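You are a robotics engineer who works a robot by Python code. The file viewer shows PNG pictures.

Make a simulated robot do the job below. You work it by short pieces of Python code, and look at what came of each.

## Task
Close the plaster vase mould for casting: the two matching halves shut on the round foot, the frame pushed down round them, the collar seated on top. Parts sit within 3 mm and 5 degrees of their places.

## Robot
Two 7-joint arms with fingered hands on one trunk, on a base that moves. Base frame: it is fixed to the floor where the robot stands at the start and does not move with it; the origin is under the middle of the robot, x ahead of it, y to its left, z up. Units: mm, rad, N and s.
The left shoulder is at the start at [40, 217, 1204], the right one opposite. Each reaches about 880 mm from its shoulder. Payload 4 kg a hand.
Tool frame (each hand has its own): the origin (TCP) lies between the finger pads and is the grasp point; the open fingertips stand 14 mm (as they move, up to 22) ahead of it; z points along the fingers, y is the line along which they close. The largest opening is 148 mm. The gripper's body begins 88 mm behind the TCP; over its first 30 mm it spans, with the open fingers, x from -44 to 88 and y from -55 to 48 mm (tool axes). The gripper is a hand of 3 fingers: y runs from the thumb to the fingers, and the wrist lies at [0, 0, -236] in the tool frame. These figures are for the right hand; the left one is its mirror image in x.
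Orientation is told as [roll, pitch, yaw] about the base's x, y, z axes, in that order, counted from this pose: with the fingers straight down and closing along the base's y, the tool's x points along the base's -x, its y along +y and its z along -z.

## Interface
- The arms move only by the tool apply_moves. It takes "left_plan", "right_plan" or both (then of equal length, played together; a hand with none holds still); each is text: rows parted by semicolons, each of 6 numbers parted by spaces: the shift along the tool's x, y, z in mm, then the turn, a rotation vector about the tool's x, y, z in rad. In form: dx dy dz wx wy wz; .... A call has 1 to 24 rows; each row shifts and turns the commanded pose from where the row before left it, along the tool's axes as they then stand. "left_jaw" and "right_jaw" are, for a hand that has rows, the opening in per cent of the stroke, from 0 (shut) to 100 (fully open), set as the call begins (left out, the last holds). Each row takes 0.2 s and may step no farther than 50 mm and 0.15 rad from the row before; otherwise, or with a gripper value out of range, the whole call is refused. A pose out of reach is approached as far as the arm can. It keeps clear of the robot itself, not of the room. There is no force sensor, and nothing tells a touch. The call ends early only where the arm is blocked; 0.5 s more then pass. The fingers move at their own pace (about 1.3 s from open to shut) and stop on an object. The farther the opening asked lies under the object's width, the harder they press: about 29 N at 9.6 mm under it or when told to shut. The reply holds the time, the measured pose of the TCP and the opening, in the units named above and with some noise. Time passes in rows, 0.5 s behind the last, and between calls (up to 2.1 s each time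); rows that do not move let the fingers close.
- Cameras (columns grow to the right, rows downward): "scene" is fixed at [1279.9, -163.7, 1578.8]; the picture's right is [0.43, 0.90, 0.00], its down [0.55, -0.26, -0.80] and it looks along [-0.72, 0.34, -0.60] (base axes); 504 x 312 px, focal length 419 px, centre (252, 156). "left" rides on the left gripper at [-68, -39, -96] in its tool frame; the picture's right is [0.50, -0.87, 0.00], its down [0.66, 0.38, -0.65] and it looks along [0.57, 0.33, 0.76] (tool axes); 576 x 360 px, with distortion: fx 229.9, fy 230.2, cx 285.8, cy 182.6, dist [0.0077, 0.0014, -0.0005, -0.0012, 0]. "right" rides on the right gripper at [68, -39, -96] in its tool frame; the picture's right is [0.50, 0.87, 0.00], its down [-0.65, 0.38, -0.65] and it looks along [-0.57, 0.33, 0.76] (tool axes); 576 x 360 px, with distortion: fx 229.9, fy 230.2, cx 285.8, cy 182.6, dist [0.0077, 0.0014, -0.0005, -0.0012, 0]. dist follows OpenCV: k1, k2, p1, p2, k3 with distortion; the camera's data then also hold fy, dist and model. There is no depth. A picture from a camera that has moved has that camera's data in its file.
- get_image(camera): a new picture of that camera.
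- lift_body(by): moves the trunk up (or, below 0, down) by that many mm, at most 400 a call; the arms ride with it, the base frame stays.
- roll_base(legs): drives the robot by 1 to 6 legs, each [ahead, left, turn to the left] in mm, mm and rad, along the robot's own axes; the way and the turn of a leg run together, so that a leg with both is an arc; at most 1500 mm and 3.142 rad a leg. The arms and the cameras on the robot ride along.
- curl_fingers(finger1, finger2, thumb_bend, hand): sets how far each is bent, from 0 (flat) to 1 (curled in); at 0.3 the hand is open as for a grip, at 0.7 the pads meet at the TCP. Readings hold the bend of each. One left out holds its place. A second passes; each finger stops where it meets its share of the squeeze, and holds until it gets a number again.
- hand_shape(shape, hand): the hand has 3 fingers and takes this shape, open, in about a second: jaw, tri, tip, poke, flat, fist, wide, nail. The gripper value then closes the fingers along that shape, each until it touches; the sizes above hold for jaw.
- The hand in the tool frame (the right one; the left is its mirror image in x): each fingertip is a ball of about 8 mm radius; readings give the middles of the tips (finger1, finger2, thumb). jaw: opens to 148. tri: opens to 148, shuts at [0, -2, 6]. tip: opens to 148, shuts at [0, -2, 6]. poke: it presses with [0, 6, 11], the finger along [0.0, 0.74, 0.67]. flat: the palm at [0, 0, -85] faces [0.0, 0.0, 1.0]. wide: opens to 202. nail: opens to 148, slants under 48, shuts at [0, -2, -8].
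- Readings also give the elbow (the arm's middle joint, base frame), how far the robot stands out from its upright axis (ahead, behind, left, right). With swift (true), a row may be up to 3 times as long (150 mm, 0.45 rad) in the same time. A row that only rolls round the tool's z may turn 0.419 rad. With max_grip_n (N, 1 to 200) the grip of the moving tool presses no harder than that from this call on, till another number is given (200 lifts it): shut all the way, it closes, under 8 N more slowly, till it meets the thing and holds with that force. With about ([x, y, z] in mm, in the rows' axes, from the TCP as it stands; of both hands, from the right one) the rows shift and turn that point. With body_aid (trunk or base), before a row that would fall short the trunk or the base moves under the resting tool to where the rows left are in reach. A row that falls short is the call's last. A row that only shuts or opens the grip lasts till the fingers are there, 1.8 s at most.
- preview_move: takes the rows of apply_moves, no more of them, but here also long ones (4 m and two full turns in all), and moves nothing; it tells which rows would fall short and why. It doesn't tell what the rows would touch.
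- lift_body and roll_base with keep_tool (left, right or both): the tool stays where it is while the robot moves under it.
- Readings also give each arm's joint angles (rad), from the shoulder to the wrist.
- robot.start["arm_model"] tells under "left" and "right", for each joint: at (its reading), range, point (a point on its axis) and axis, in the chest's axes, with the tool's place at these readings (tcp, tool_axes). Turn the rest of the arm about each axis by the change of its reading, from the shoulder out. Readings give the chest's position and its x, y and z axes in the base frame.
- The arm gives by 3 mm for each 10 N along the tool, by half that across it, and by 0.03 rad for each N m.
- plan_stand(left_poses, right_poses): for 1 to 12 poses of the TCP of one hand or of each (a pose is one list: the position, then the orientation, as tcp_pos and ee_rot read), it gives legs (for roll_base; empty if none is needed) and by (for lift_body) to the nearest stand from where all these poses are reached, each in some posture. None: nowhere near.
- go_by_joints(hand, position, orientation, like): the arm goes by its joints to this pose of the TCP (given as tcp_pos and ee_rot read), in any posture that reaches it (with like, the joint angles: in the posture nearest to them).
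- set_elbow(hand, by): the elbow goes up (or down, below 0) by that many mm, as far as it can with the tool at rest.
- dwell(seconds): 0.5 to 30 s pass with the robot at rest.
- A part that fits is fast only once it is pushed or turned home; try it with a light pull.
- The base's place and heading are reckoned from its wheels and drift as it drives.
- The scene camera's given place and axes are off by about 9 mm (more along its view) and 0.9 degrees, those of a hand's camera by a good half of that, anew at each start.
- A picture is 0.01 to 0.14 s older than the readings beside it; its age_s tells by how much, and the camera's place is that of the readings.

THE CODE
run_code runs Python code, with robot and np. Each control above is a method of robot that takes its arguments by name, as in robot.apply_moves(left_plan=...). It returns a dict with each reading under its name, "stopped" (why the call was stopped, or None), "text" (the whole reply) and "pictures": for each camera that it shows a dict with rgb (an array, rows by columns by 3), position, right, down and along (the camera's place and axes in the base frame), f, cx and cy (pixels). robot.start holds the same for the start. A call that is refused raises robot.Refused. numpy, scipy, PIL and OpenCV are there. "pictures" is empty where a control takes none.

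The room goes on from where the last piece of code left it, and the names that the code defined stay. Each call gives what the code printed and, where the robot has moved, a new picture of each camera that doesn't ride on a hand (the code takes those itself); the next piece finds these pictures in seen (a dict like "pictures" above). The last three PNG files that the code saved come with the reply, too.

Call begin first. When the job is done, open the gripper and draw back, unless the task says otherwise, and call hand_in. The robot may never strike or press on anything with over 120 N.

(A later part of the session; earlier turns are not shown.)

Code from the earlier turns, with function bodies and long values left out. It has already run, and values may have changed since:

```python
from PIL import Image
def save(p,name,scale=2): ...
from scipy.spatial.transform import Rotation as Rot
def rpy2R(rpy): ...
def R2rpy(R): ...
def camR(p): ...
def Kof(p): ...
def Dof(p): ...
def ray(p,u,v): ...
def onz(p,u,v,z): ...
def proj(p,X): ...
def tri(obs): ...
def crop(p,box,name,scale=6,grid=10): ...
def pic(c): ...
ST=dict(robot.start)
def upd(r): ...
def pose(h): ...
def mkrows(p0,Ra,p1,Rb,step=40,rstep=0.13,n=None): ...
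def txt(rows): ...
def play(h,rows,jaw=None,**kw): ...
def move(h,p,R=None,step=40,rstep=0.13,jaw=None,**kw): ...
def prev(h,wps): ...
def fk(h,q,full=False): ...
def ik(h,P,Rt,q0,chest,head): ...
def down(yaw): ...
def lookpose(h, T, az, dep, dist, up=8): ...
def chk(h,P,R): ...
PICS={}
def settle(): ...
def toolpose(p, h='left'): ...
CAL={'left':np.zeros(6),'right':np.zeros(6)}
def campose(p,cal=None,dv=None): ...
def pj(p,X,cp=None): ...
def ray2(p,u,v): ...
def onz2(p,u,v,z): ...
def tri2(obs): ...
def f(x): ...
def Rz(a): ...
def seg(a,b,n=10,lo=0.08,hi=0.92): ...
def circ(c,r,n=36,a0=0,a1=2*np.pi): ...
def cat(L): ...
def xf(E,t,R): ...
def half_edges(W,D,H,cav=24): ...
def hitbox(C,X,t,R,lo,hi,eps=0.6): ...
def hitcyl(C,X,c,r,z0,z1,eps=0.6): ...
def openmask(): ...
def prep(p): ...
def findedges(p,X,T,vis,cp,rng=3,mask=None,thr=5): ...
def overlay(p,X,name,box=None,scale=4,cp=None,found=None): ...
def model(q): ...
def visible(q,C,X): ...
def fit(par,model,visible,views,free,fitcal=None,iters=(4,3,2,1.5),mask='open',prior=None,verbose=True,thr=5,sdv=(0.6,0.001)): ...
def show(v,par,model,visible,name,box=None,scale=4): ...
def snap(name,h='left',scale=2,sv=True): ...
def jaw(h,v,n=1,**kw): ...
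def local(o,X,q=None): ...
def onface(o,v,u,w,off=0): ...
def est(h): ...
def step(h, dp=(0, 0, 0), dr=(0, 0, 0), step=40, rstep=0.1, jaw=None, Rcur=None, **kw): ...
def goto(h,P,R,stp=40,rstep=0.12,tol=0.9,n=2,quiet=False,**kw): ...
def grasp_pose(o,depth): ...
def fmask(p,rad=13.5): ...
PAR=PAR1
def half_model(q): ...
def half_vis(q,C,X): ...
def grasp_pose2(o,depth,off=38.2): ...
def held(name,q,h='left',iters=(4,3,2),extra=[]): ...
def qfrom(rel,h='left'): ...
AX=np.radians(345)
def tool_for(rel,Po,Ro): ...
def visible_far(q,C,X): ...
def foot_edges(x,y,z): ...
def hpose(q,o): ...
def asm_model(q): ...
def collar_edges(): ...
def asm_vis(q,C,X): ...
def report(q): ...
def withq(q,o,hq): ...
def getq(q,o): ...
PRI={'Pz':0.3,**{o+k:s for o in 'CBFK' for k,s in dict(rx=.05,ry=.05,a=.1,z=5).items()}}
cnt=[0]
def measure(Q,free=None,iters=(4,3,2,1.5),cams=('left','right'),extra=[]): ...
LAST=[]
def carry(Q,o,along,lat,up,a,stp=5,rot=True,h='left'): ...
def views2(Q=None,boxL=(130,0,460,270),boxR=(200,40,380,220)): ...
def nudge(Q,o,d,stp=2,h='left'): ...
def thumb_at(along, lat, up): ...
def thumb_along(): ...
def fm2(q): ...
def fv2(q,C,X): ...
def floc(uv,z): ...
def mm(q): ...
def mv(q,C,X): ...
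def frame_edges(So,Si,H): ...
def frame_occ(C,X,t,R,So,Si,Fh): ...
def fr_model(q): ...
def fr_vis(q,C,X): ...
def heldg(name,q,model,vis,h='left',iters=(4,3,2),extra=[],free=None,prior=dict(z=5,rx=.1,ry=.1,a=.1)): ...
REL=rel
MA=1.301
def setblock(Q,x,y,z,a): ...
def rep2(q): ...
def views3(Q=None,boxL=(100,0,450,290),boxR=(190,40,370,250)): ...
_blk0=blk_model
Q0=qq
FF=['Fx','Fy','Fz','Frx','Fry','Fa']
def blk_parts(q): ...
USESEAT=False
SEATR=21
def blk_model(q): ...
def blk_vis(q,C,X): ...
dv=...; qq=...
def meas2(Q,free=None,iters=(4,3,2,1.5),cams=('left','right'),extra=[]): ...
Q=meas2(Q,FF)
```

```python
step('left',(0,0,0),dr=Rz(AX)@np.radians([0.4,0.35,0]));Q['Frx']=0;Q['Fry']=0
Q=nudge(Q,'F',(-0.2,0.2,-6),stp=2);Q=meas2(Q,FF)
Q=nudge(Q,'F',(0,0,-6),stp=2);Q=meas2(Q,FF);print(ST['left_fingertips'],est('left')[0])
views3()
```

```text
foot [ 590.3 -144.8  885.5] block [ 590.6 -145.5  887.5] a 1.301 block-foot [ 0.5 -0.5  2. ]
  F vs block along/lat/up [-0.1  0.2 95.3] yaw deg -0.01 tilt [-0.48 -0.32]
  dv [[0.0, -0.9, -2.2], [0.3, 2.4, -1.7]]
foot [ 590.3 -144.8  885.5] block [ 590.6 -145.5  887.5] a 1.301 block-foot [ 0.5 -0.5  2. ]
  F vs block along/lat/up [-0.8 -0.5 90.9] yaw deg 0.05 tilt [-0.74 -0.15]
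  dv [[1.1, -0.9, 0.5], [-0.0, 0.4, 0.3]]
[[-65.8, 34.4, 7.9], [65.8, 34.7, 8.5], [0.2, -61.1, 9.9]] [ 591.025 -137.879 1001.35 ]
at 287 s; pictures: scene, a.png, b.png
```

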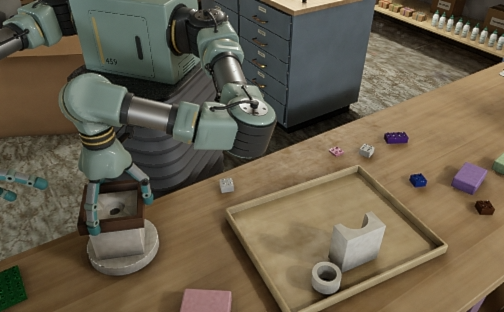

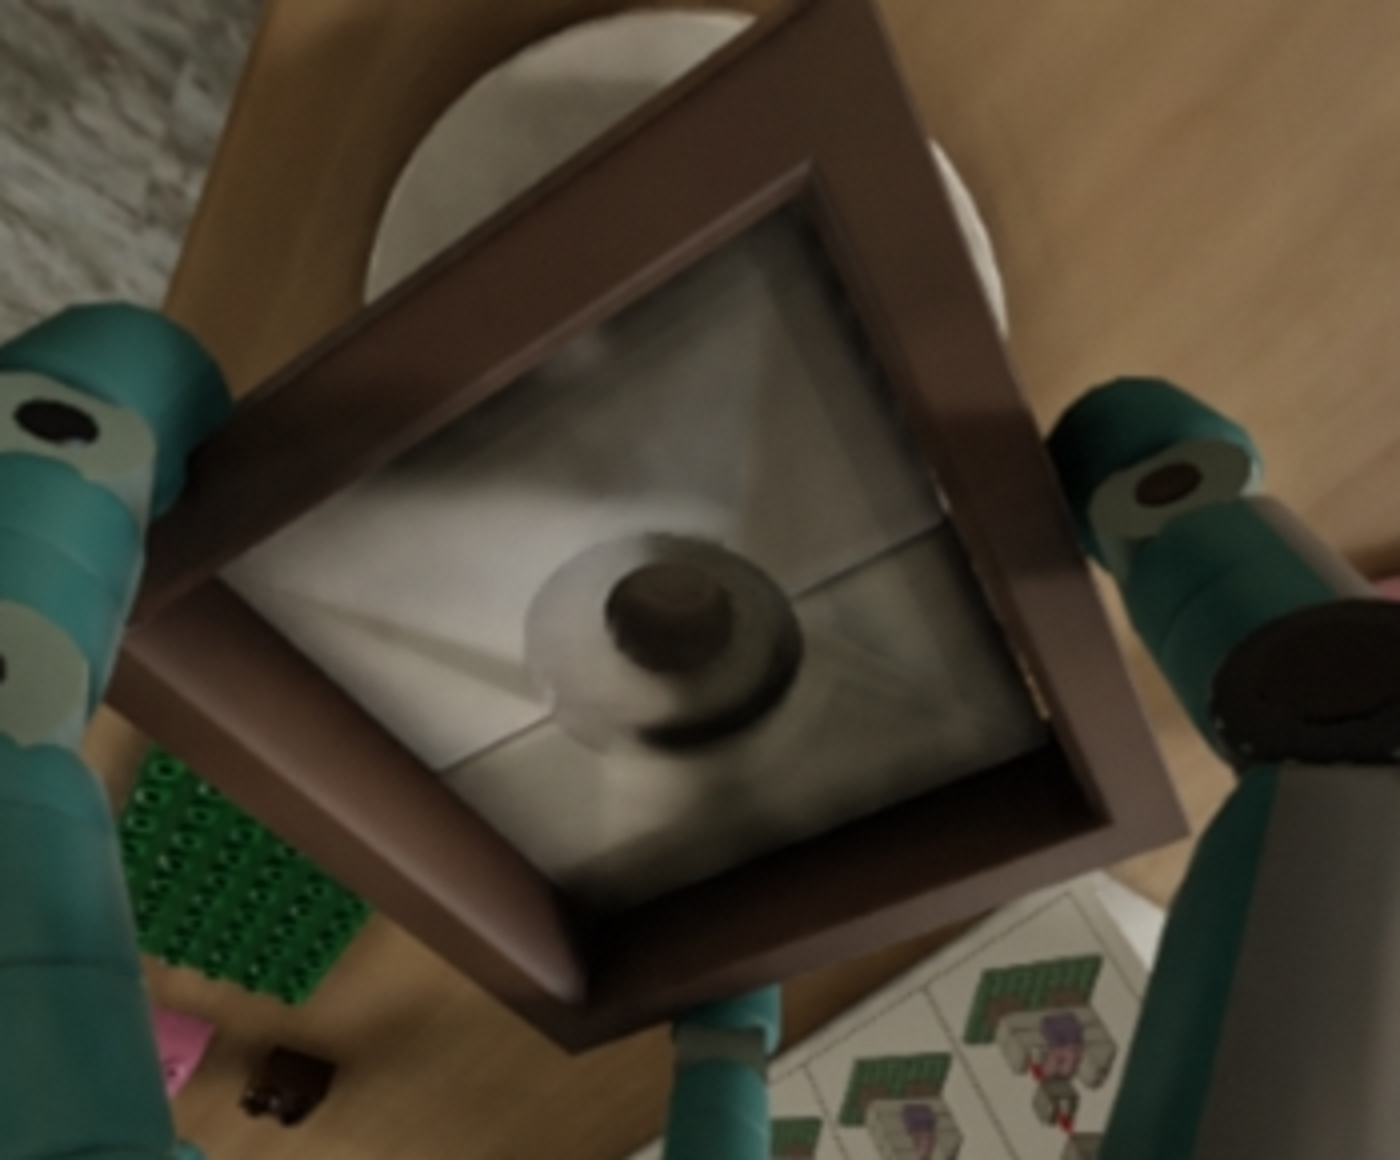

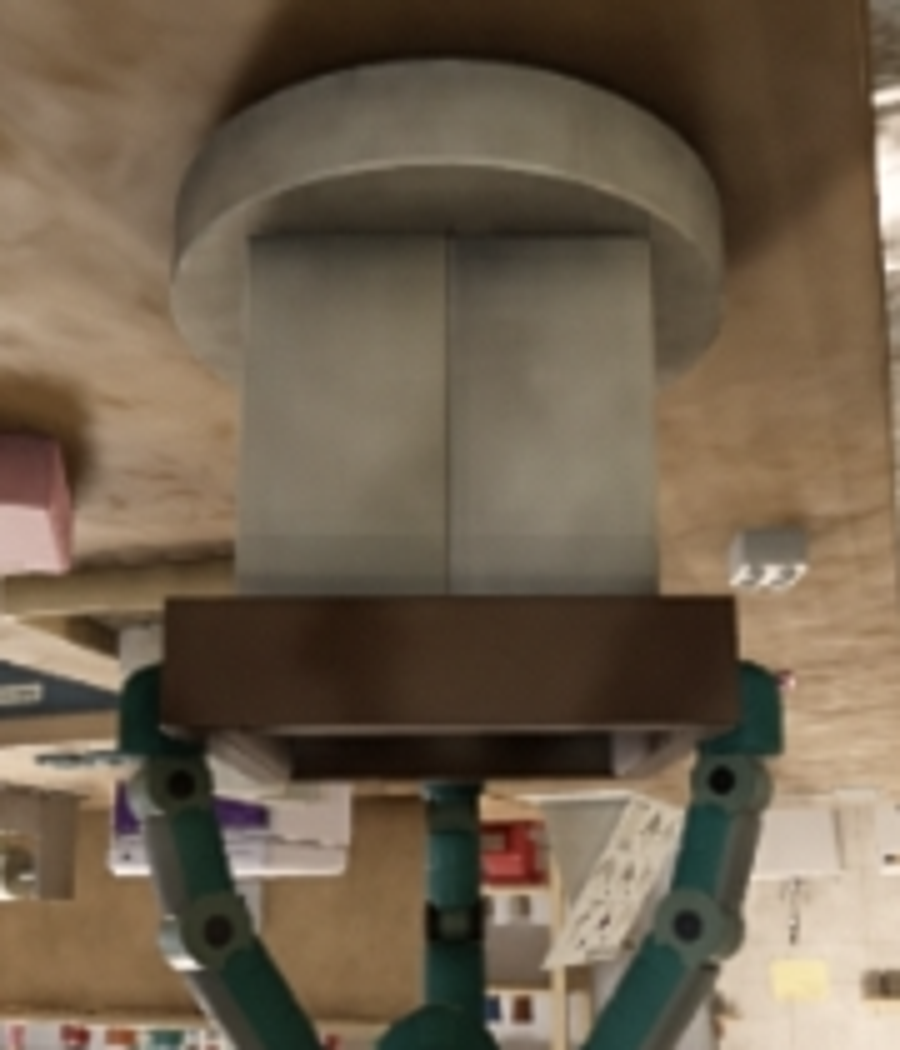

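```python
for d in ((0.4,0,-8),(0,0,-10),(0,0,-10)):
    Q=nudge(Q,'F',d,stp=3);Q=meas2(Q,FF);t=est('left')[0];print(ST['left_fingertips'],t.round(1),'tcp-frame %.1f'%(t[2]-Q['Fz']))
    if abs(t[2]-Q['Fz']-22.8)>3:break
views3()
```

```text
foot [ 590.3 -144.8  885.5] block [ 590.6 -145.5  887.5] a 1.301 block-foot [ 0.5 -0.5  2. ]
  F vs block along/lat/up [-0.7 -0.8 83.2] yaw deg 0.38 tilt [-1.69 -0.17]
  dv [[0.5, -1.0, 1.8], [0.2, 0.1, 0.0]]
[[-65.8, 34.4, 7.9], [65.8, 34.7, 8.5], [0.2, -61.1, 9.9]] [ 591.6 -137.1  993. ] tcp-frame 22.3
foot [ 590.3 -144.8  885.5] block [ 590.6 -145.5  887.5] a 1.301 block-foot [ 0.5 -0.5  2. ]
  F vs block along/lat/up [-1.6 -0.8 73.8] yaw deg -0.20 tilt [-0.95 -0.4 ]
  dv [[-1.5, -1.1, 0.1], [-0.3, -0.7, 0.3]]
[[-65.8, 34.4, 7.9], [65.8, 34.7, 8.5], [0.2, -61.1, 9.9]] [ 592.7 -137.8  985. ] tcp-frame 23.8
foot [ 590.3 -144.8  885.5] block [ 590.6 -145.5  887.5] a 1.301 block-foot [ 0.5 -0.5  2. ]
  F vs block along/lat/up [-0.9 -0.3 63.2] yaw deg -0.09 tilt [-1.35  0.04]
  dv [[0.7, -1.7, 0.9], [0.1, 0.0, 0.4]]
[[-65.8, 34.4, 7.9], [65.5, 36.4, 8.7], [0.2, -61.1, 9.9]] [ 591.3 -136.6  973.6] tcp-frame 22.9
at 292 s; pictures: scene, a.png, b.png
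```

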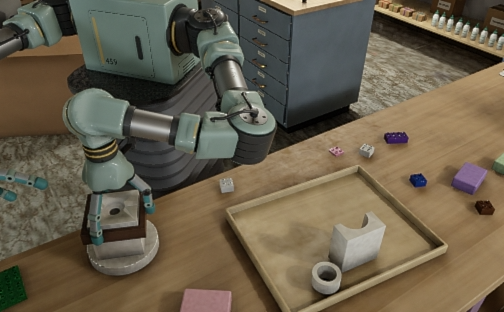

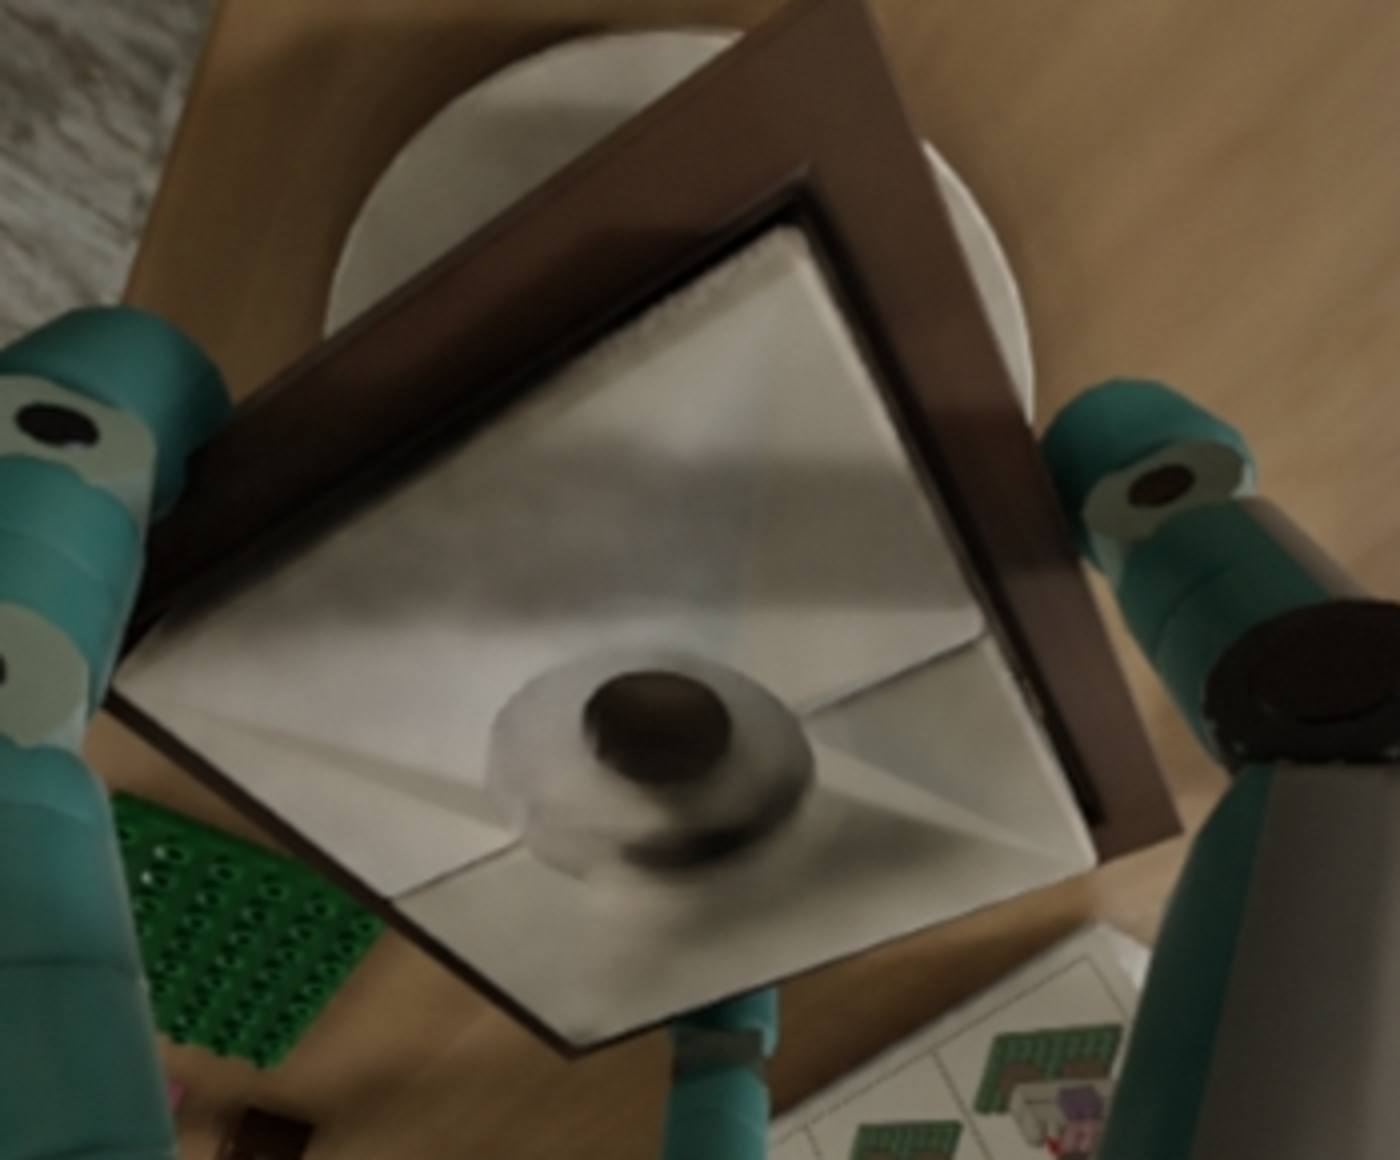

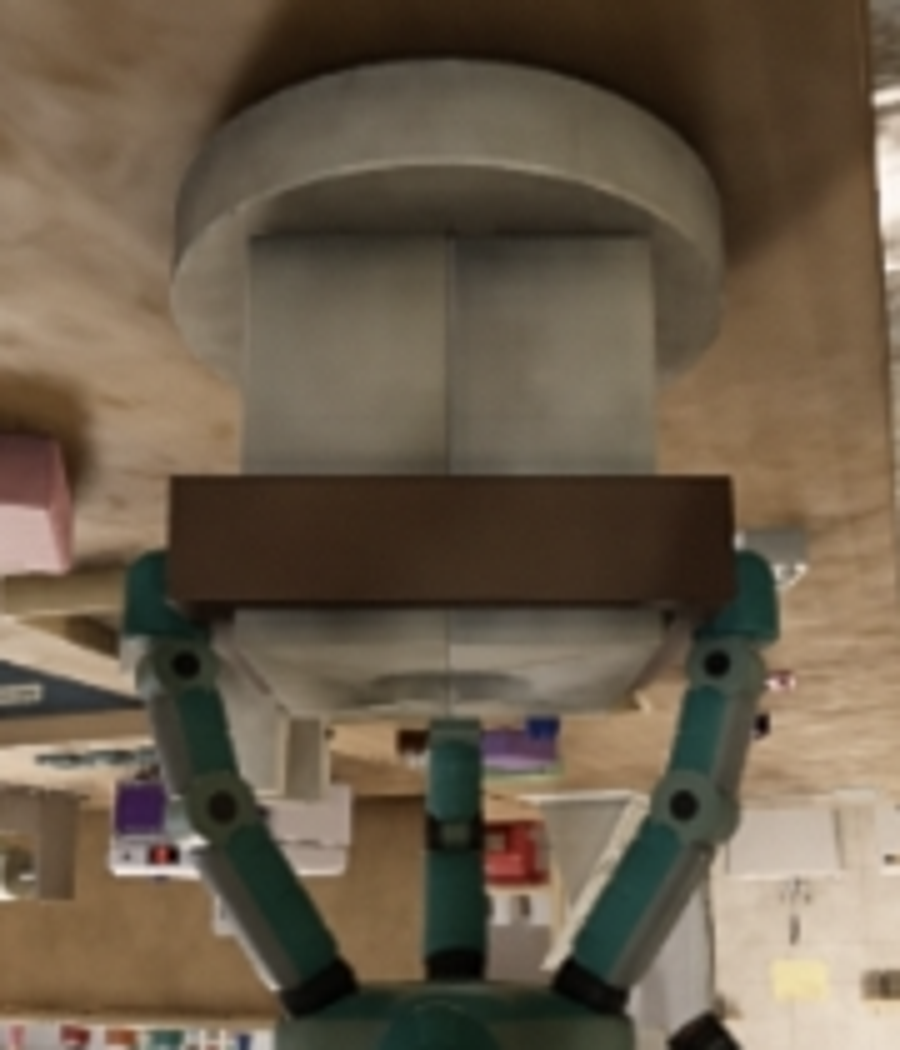

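```python
Q=nudge(Q,'F',(0.3,0,-12),stp=3);Q=meas2(Q,FF);t=est('left')[0];print(ST['left_fingertips'],t.round(1),'tcp-frame %.1f'%(t[2]-Q['Fz']))
views3()
M0=np.array([Q['Mx'],Q['My'],887.0]);RA=Rz(MA-np.pi/2)   # block axes: x=along, y=lat
def brake_pose(lat,up,tilt=18,r=45):
    R=Rot.from_rotvec(RA[:,0]*np.radians(tilt)).as_matrix()@down(MA-np.pi/2)
    T=M0+RA@np.array([0,lat,up],float)
    return T-R@np.array([0,r/2,6.]),R
upF=Q['Fz']-887.0
for lat,up in ((-100,upF+13),(-66,upF+13),(-66,12)):
    P,R=brake_pose(lat,up);chk('right',P,R);print(' z',R[:,2].round(2),'thumb',(P+R@[0,-45,6]).round(),'body+y',((P+R@[0,48,-88]-M0)@RA).round(),'wrist',((P+R@[0,0,-236]-M0)@RA).round())
P0,R0b=brake_pose(-110,upF+13)
prev('right',[(P0,R0b),brake_pose(-66,upF+13)])
```

```text
foot [ 590.3 -144.8  885.5] block [ 590.6 -145.5  887.5] a 1.301 block-foot [ 0.5 -0.5  2. ]
  F vs block along/lat/up [-0.3 -0.3 50.9] yaw deg 0.22 tilt [-2.2  -2.72]
  dv [[-0.6, -1.4, 0.6], [-0.0, 0.1, -0.1]]
[[-65.8, 34.4, 7.9], [65.5, 36.4, 8.7], [0.2, -61.1, 9.9]] [ 593.1 -137.2  961.5] tcp-frame 23.1
P [ 558. -264.  950.] rpy [ 0.31  0.   -0.27] q [ 1.39  0.09 -1.35  1.2  -2.13  1.85  1.53] err 0.0 elbow [ 264. -378. 1149.]
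 z [ 0.08  0.3  -0.95] thumb [ 547. -304.  930.] body+y [  -0. -105.  162.] wrist [  -0. -196.  288.]
P [ 567. -232.  950.] rpy [ 0.31  0.   -0.27] q [ 1.37  0.04 -1.34  1.22 -2.16  1.85  1.6 ] err 0.0 elbow [ 277. -364. 1144.]
 z [ 0.08  0.3  -0.95] thumb [ 556. -271.  930.] body+y [ -0. -71. 162.] wrist [  -0. -162.  288.]
P [ 567. -232.  898.] rpy [ 0.31  0.   -0.27] q [ 1.28  0.03 -1.35  1.18 -2.2   1.78  1.58] err 0.0 elbow [ 274. -356. 1111.]
 z [ 0.08  0.3  -0.95] thumb [ 556. -271.  878.] body+y [ -0. -71. 109.] wrist [  -0. -162.  235.]
every row is in reach
right fingertips at the last pose, as now bent (base frame): [[508.0, -174.0, 956.0], [645.0, -211.0, 956.0], [546.0, -306.0, 918.0]]
at 294 s; pictures: scene, a.png, b.png
```

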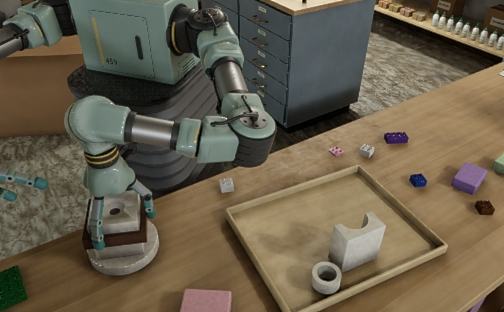

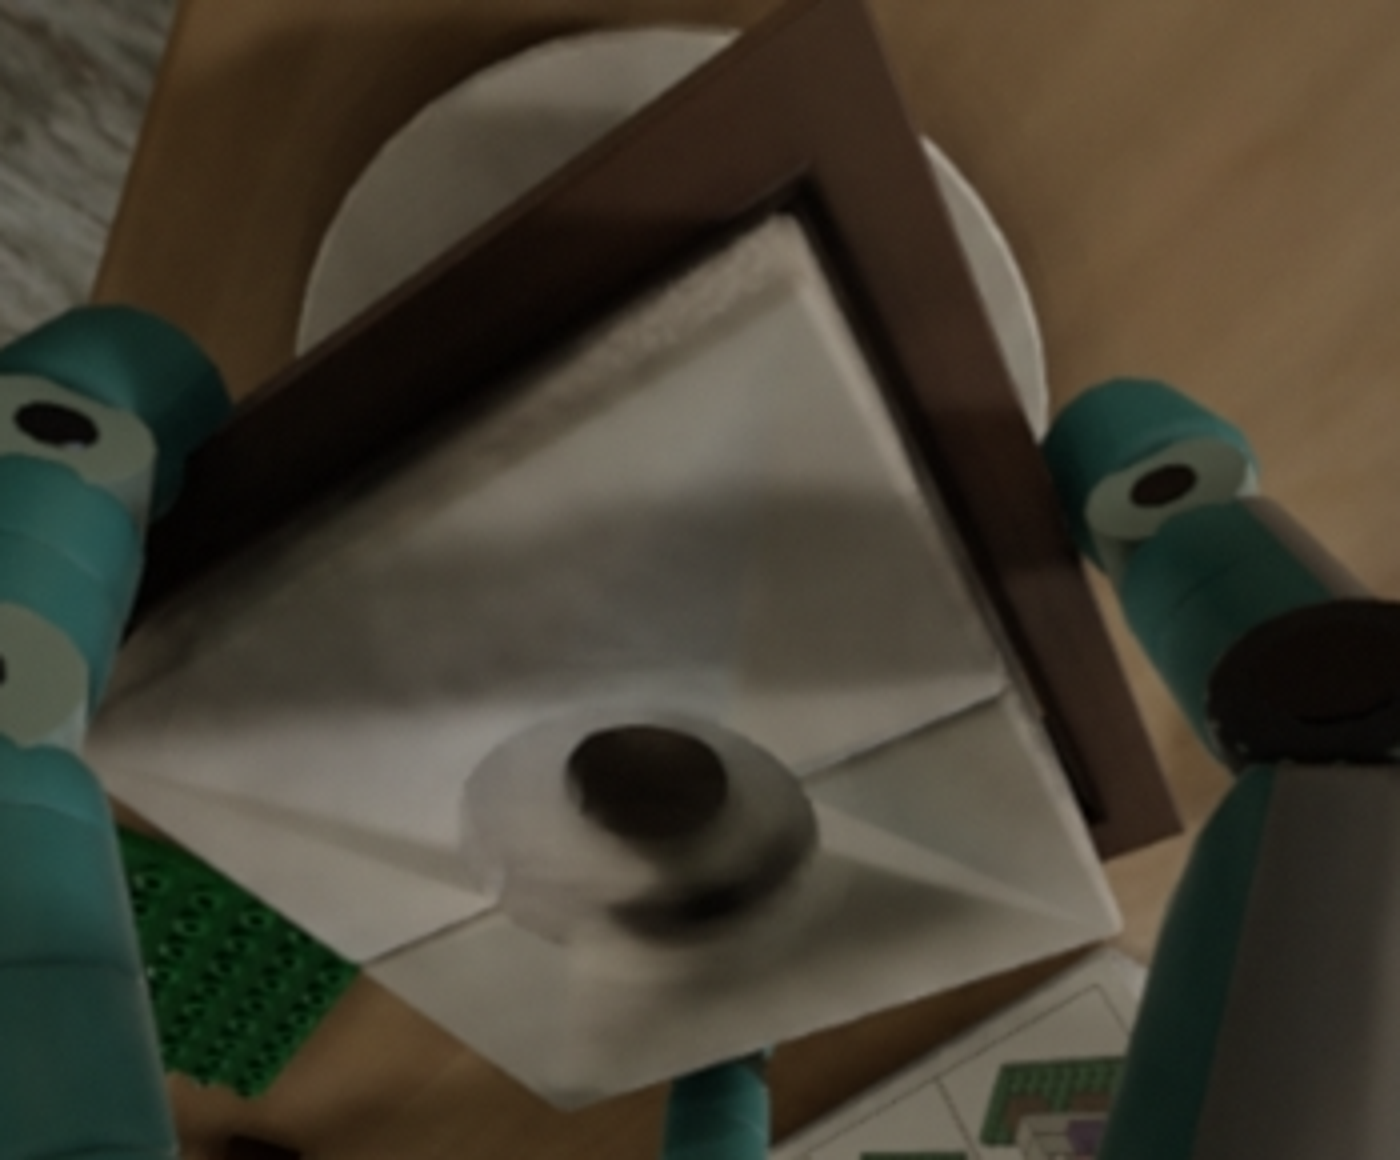

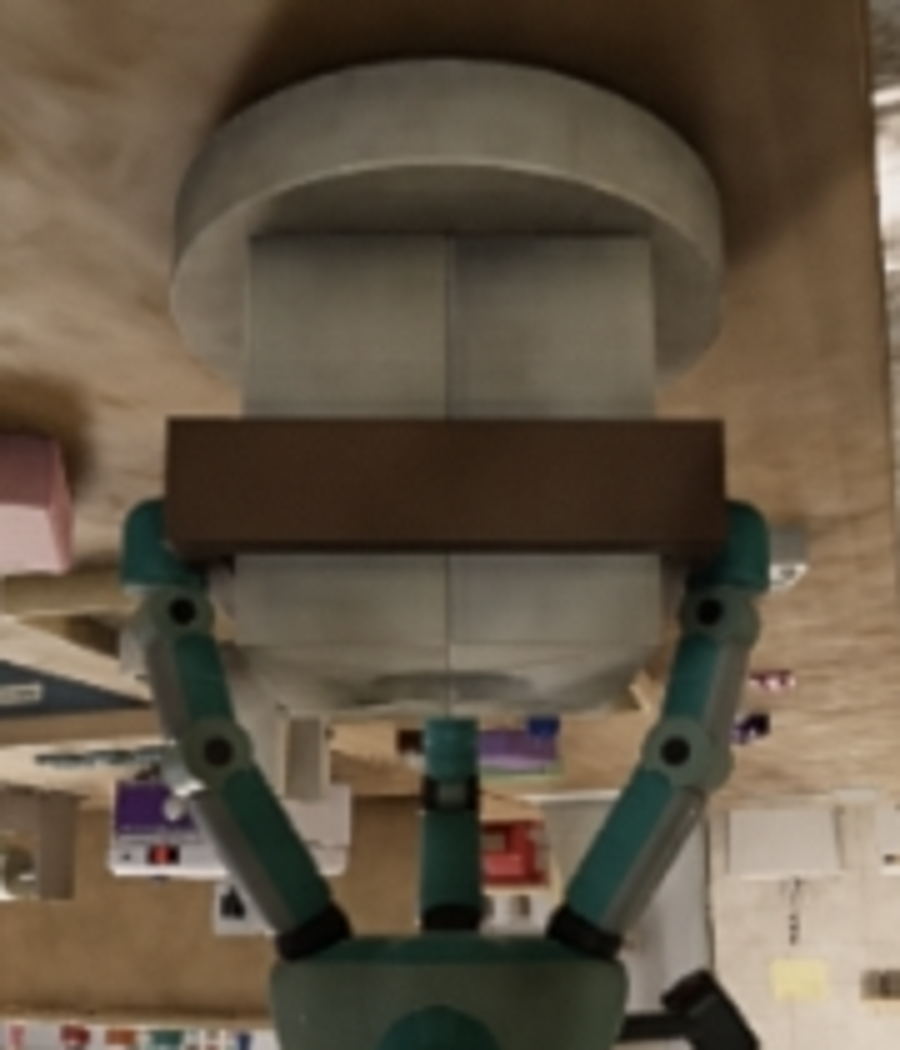

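```python
jaw('right',50,n=2)
P,R=brake_pose(-115,upF+13)
goto('right',P,R,stp=20,rstep=0.08,n=0)
P,R=brake_pose(-80,upF+13)
goto('right',P,R,stp=10,n=1)
def rtips():
    t,R=est('right');return ((np.array(ST['right_fingertips'])@R.T+t-M0)@RA).round(1)
print(rtips(),ST['right_fingertips'])
Q['Frx']=0;Q['Fry']=0
Q=meas2(Q,['Fx','Fy','Fz','Fa']);views3(boxL=(0,0,576,360),boxR=(100,0,480,300))
```

```text
right w 73.4 bend [0.5, 0.5, 0.5] tips [[38.4, 22.5, 5.9], [-38.5, 23.3, 5.7], [-0.2, -45.6, 5.4]]
right at [ 554.9 -279.1  950.5] err [ 1.1 -0.3  0.4] rot err [-0.     0.001  0.001] elbow [ 253. -388. 1167.] q [1.449, 0.126, -1.449, 1.199, -2.002, 1.768, 1.539]
right at [ 563.2 -244.1  949.4] err [ 0.1  0.9 -0.7] rot err [-0.     0.001  0.003] elbow [ 266. -374. 1163.] q [1.44, 0.079, -1.443, 1.237, -2.019, 1.754, 1.628]
[[ -38.6  -79.3   63.8]
 [  38.3  -78.4   64.2]
 [   0.2 -144.1   43.2]] [[38.4, 22.5, 5.9], [-38.5, 23.3, 5.7], [-0.2, -45.6, 5.4]]
foot [ 590.3 -144.8  885.5] block [ 590.6 -145.5  887.5] a 1.301 block-foot [ 0.5 -0.5  2. ]
  F vs block along/lat/up [-0.7  0.3 50.9] yaw deg 0.01 tilt [0. 0.]
  dv [[-0.8, -1.4, 0.6], [0.4, -1.0, 1.3]]
at 304 s; pictures: scene, b.png
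```

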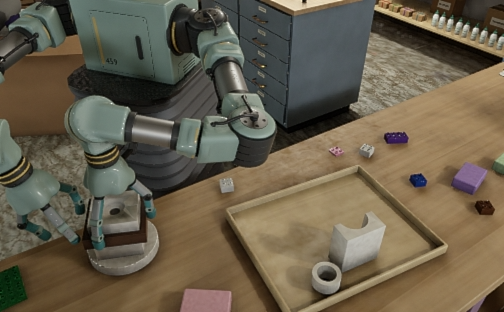

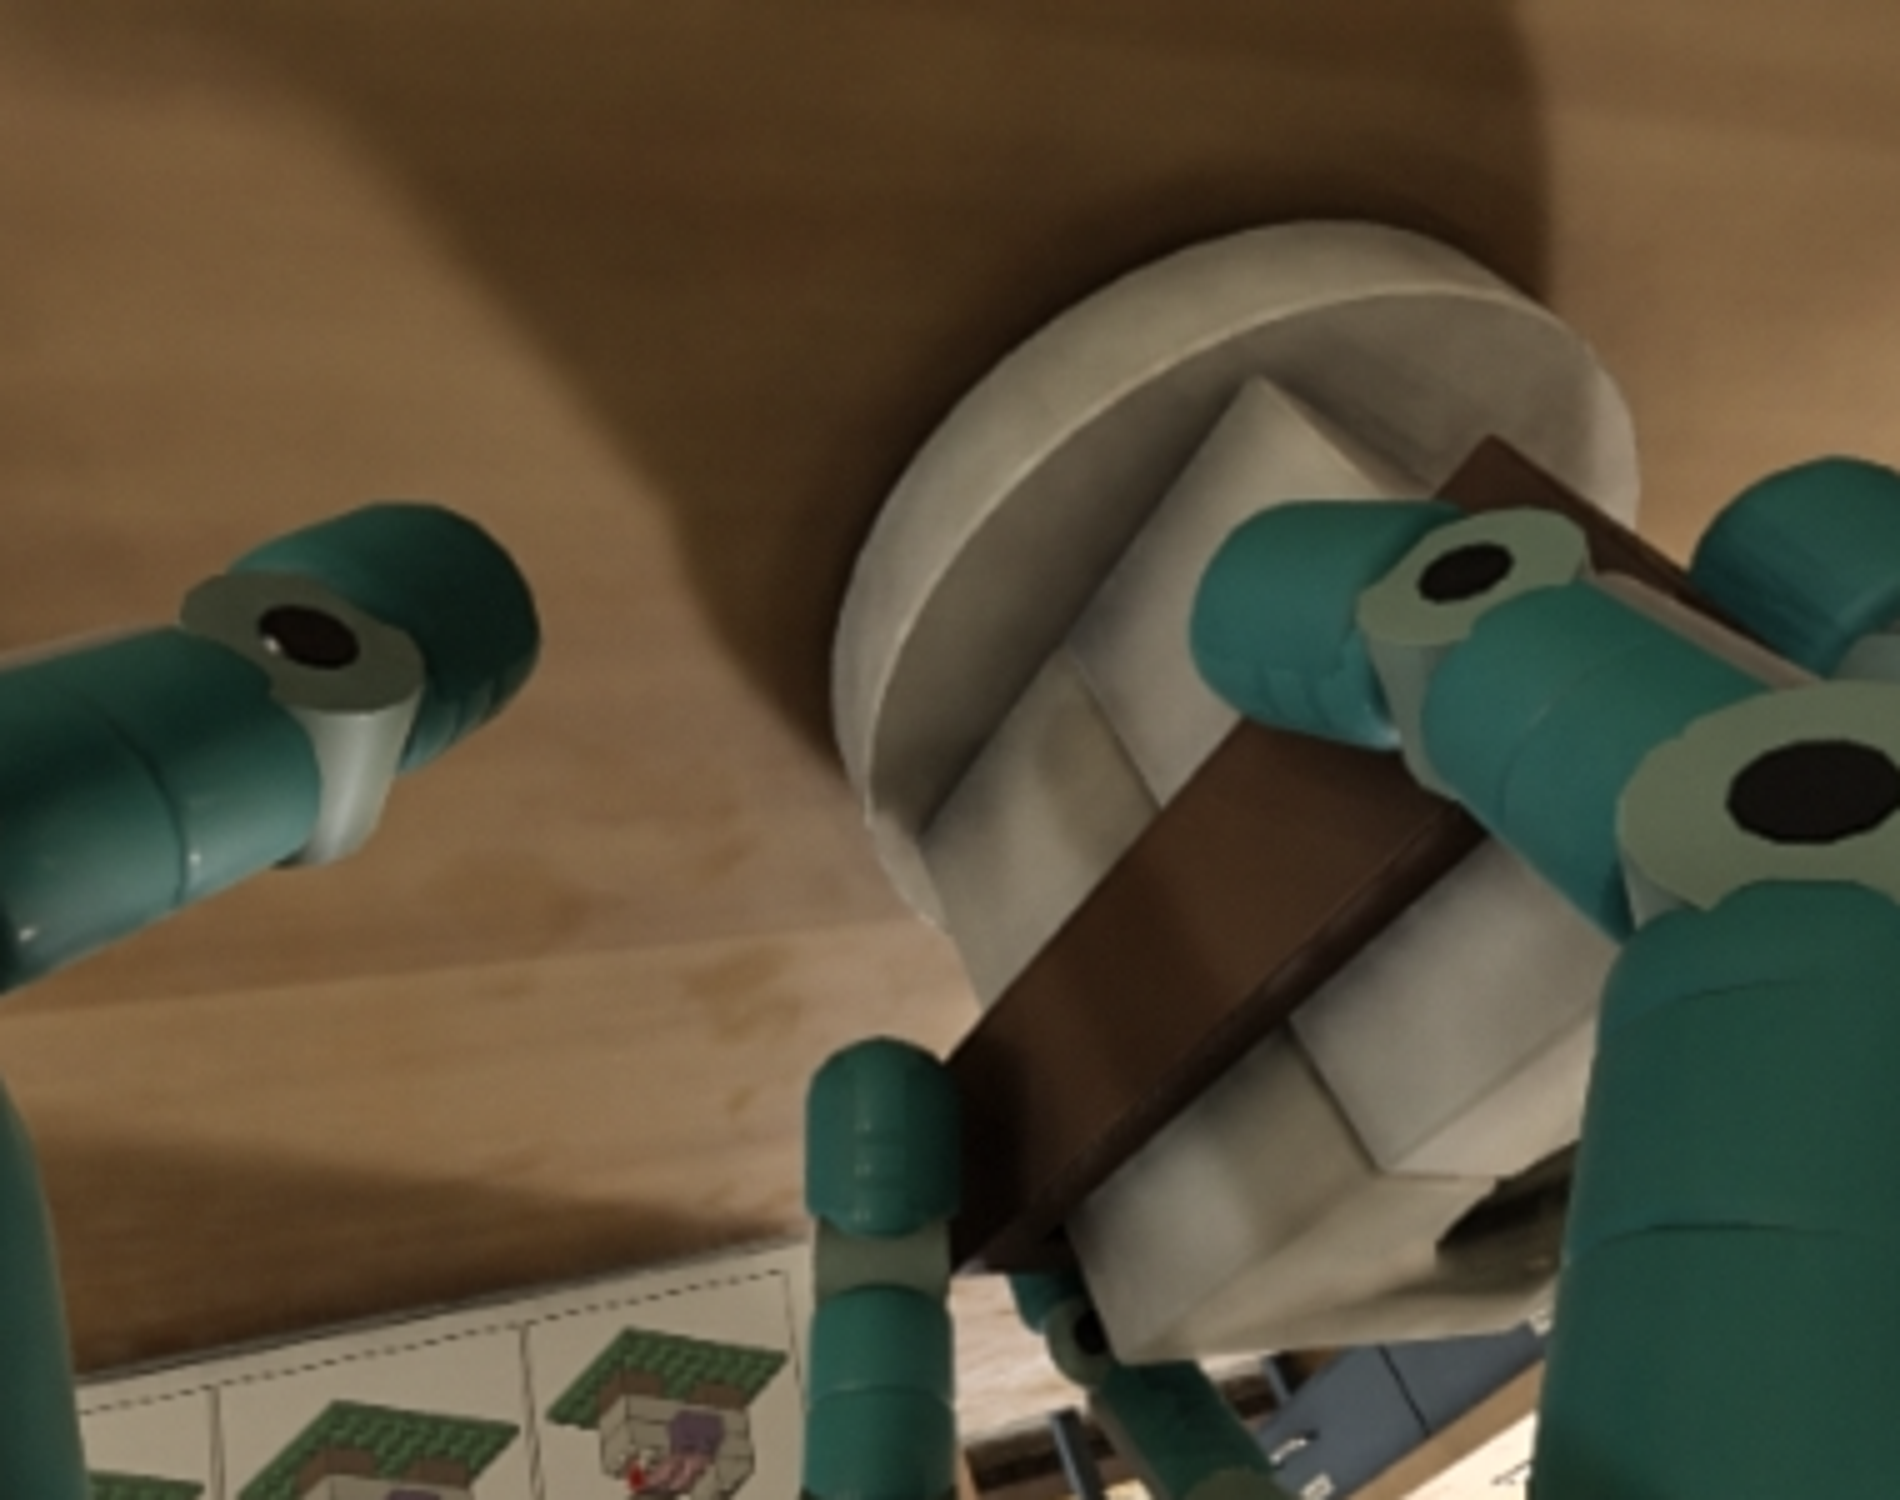

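```python
for d in (6,3,2,2,2,2):
    step('right',d*RA[:,1],step=2);settle();tp=np.array(ST['right_fingertips'])
    t,R=est('right');print('tips tool',tp[:2].tolist(),'free lat %.1f'%(((t+R@[0,22.9,6]-M0)@RA)[1]),'left',ST['left_fingertips'][0])
    if tp[:2,1].mean()<20.2:break
Q=meas2(Q,['Fx','Fy','Fz','Fa','Mx','My','Px','Py']);crop(PICS[LAST[1]],(100,0,480,300),'b.png',3,0)
```

```text
tips tool [[38.4, 22.5, 5.9], [-38.5, 23.3, 5.7]] free lat -73.5 left [-66.1, 36.1, 7.9]
tips tool [[38.4, 22.5, 5.9], [-38.5, 23.3, 5.7]] free lat -70.5 left [-66.1, 36.1, 7.9]
tips tool [[38.4, 22.5, 5.9], [-38.5, 23.3, 5.7]] free lat -68.4 left [-66.1, 36.1, 7.9]
tips tool [[39.0, 21.4, 6.1], [-37.8, 21.3, 5.9]] free lat -67.7 left [-66.3, 34.3, 8.4]
tips tool [[39.3, 21.3, 5.7], [-38.0, 21.9, 6.5]] free lat -67.4 left [-66.3, 34.3, 8.4]
tips tool [[39.3, 21.3, 5.7], [-38.4, 21.2, 6.2]] free lat -67.1 left [-66.3, 34.3, 8.4]
foot [ 590.3 -144.5  885.5] block [ 591.  -144.3  887.5] a 1.301 block-foot [0.7 0.4 2. ]
  F vs block along/lat/up [-1.  -3.5 54.6] yaw deg 0.14 tilt [0. 0.]
  dv [[0.1, -0.2, 0.1], [-0.1, 0.2, 0.3]]
at 311 s; pictures: scene, b.png
```

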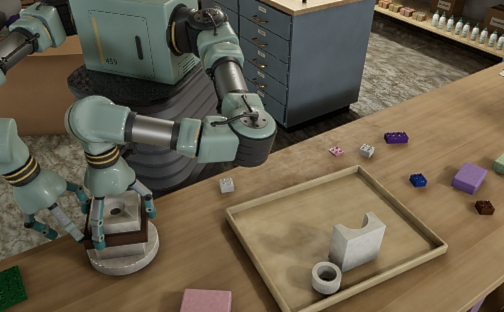

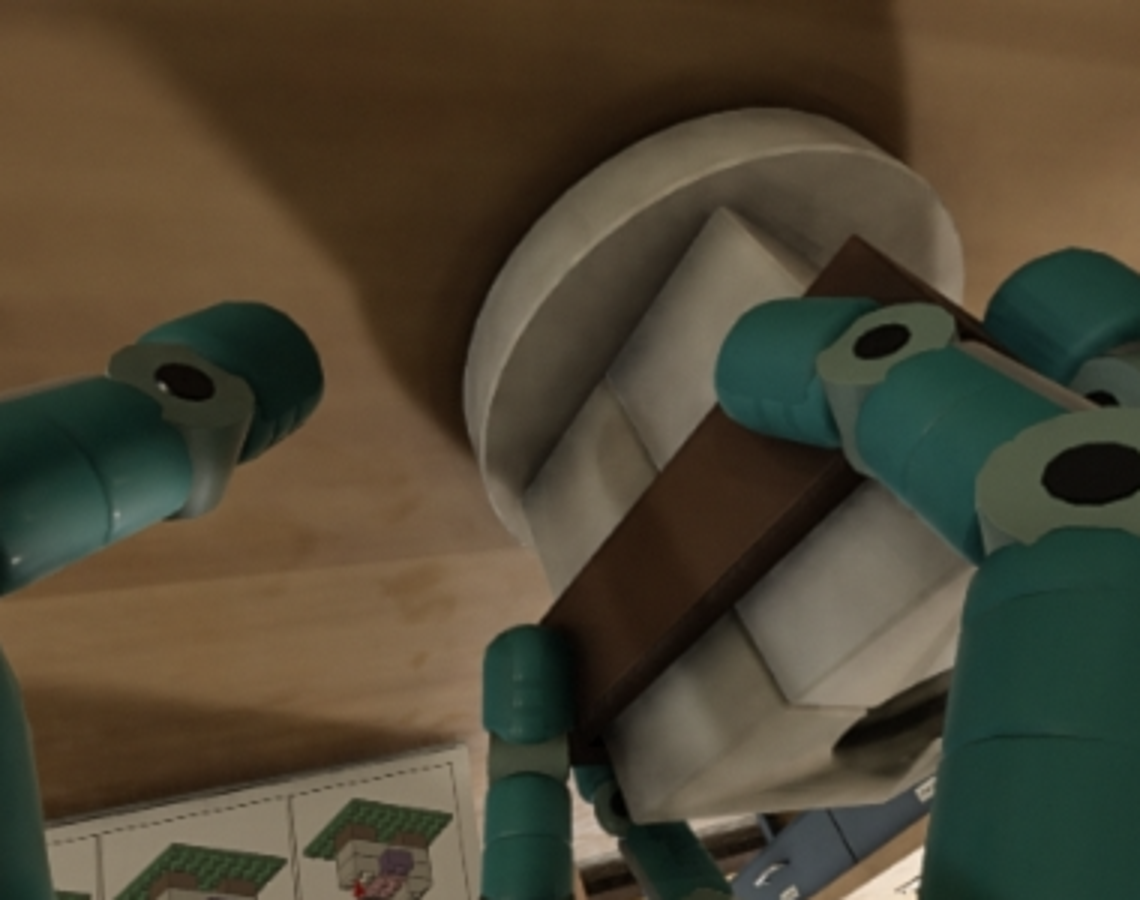

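```python
def flat():
    t,R=est('right');return 'free lat %.1f up %.1f'%tuple(((t+R@[0,22.9,6]-M0)@RA)[1:])
r=robot.preview_move(right_plan='0 3 0 0 0 0');print(r['text'])
r=step('right',-1.5*RA[:,1],step=2);print(r['text']);settle();print(flat(),ST['right_fingertips'])
```

```text
every row is in reach
right fingertips at the last pose, as now bent (base frame): [[537.0, -193.0, 952.0], [612.0, -214.0, 952.0], [557.0, -265.0, 932.0]]
time_s: 312.3
left_tcp_pos: [592.1, -135.3, 963.2]
left_ee_rot: [-0.018, -0.002, 2.873]
left_grip_width: 134.7
left_shape: wide
left_bend: [0.34, 0.34, 0.36]
left_fingertips: [[-66.3, 34.3, 8.4], [66.8, 34.9, 8.6], [0.6, -59.5, 10.0]]
left_joint angles: [1.328, 0.688, -1.26, 1.958, -2.501, 2.26, 2.525]
left_elbow: [681.0, 122.2, 1146.1]
right_tcp_pos: [566.6, -233.0, 950.8]
right_ee_rot: [0.311, 0.003, -0.268]
right_grip_width: 73.6
right_shape: jaw
right_bend: [0.5, 0.5, 0.5]
right_fingertips: [[38.6, 21.4, 7.4], [-39.1, 23.1, 6.0], [-0.2, -45.6, 5.4]]
right_joint angles: [1.438, 0.058, -1.443, 1.243, -2.026, 1.751, 1.658]
right_elbow: [275.1, -369.2, 1161.7]
right joints allow a turn about the tool's z of: [1.745, -4.712]
trunk travel left (down, up): [-379.0, 126.0]
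robot x, y, heading: [145.9, 65.1, -0.807]
stands out: [601.0, 276.0, 499.0, 279.0]
chest position: [150.2, 62.1, 1206.9]
chest axes: [[0.6915, -0.7224, -0.0055], [0.7224, 0.6915, -0.0007], [0.0043, -0.0035, 1.0]]
free lat -67.2 up 64.8 [[38.6, 22.1, 6.3], [-39.1, 23.1, 6.0], [-0.2, -45.6, 5.4]]
at 313 s; pictures: scene
```

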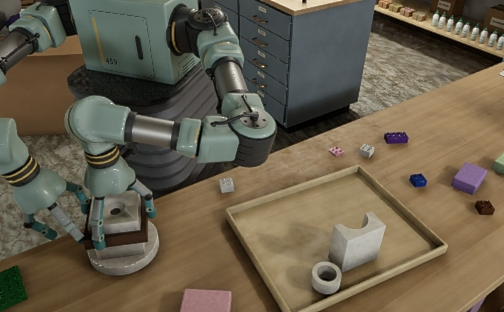

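```python
step('right',-2.0*RA[:,1],step=1);settle();print(flat(),ST['right_fingertips'],ST['left_tcp_pos'],ST['left_ee_rot'],ST['left_fingertips'])
Q['Fz']=887.5+51;Q['Fx']=Q['Mx'];Q['Fy']=Q['My']
pA=snap('k0','right',sv=False)
jaw('left',69,n=2);jaw('left',84,n=2);settle();print(flat(),ST['right_fingertips'])
pB=snap('k1','right',sv=False)
Image.fromarray(np.hstack([np.asarray(p['rgb'])[0:300,200:480] for p in (pA,pB)]).astype(np.uint8)).resize((1680,900),Image.BICUBIC).save('b.png')
```

```text
free lat -68.1 up 64.4 [[38.3, 24.4, 6.2], [-39.7, 24.4, 5.8], [-0.2, -45.6, 5.4]] [592.1, -135.2, 963.2] [-0.019, -0.004, 2.875] [[-66.3, 34.3, 8.4], [66.4, 35.8, 8.0], [0.6, -59.5, 10.0]]
left w 140.9 bend [0.32, 0.32, 0.34] tips [[-68.9, 37.2, 7.9], [69.4, 36.8, 7.9], [-0.3, -63.2, 9.7]]
left w 168.1 bend [0.21, 0.2, 0.13] tips [[-80.6, 46.9, -1.1], [81.2, 47.7, 0.0], [-0.1, -93.2, -1.6]]
free lat -67.4 up 66.2 [[39.7, 22.3, 5.6], [-38.9, 22.2, 5.9], [-0.2, -45.6, 5.4]]
at 317 s; pictures: scene, b.png
```

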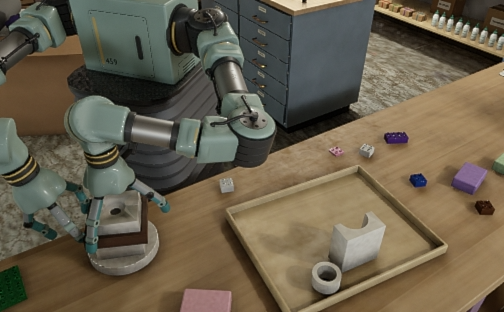

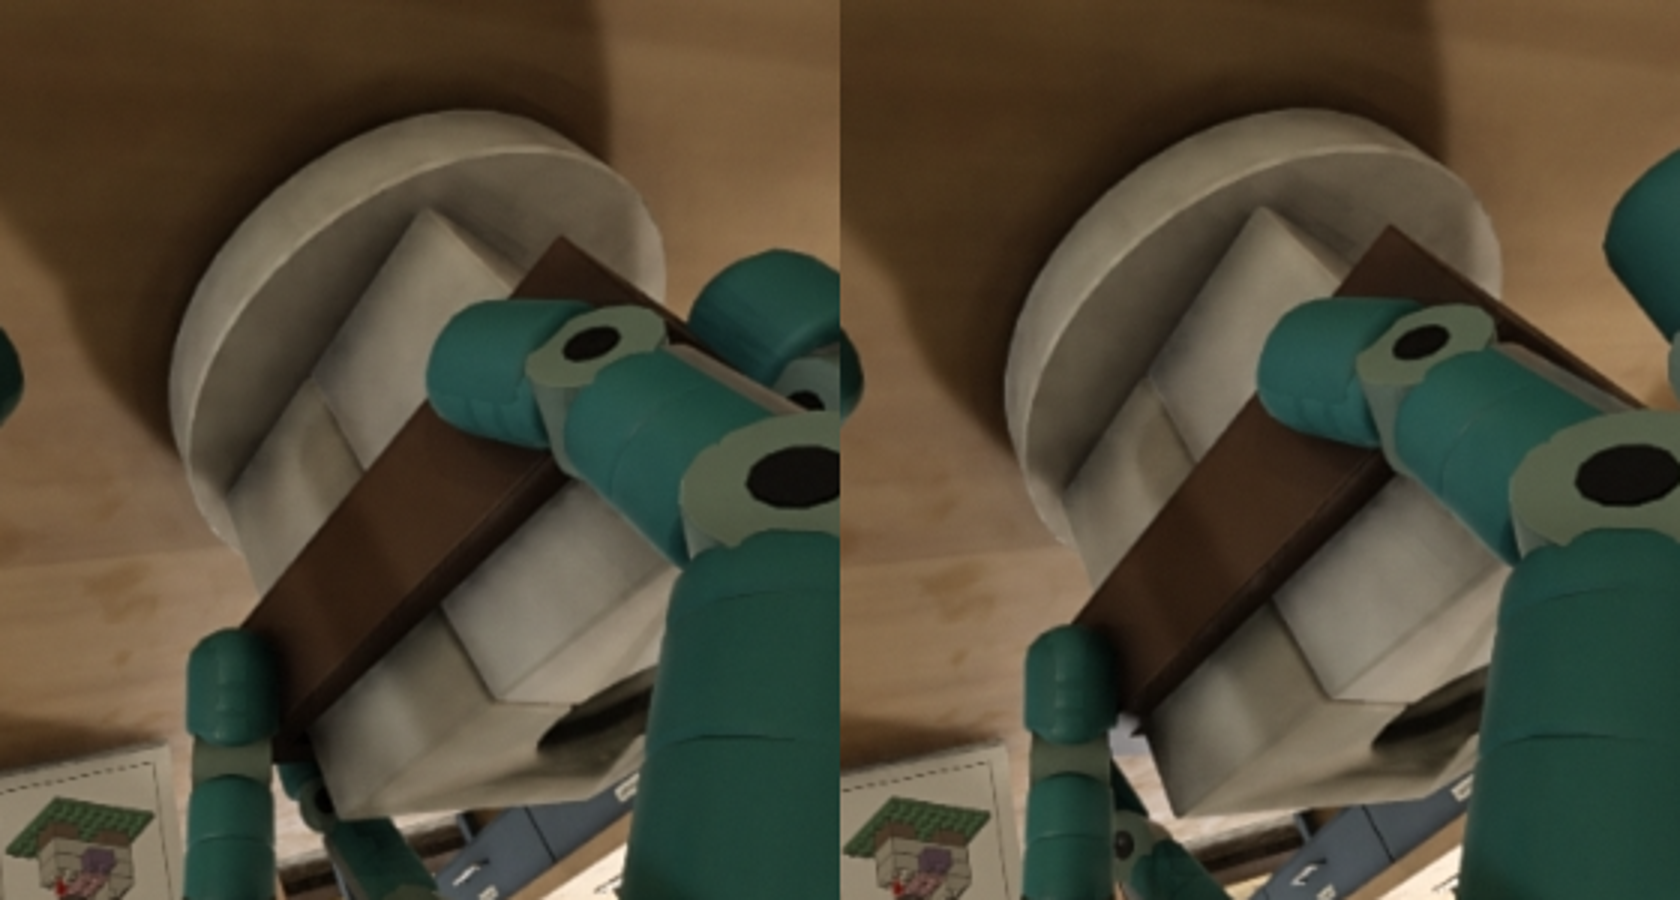

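```python
ims=[]
for d in (15,15,14):
    step('right',(0,0,-d),step=3);settle();print(flat(),ST['right_fingertips'][:2])
    ims.append(np.asarray(snap('k2','right',sv=False)['rgb'])[0:300,200:480])
Image.fromarray(np.hstack(ims).astype(np.uint8)).resize((280*3*2,600),Image.BICUBIC).save('b.png')
snap('k3')
```

```text
free lat -66.5 up 51.0 [[38.6, 22.2, 5.7], [-39.1, 22.0, 4.9]]
free lat -67.5 up 34.9 [[38.4, 22.9, 5.4], [-39.4, 22.6, 5.7]]
free lat -66.9 up 20.2 [[38.8, 23.0, 6.2], [-38.5, 21.6, 5.2]]
at 323 s; pictures: scene, b.png, k3.png
```

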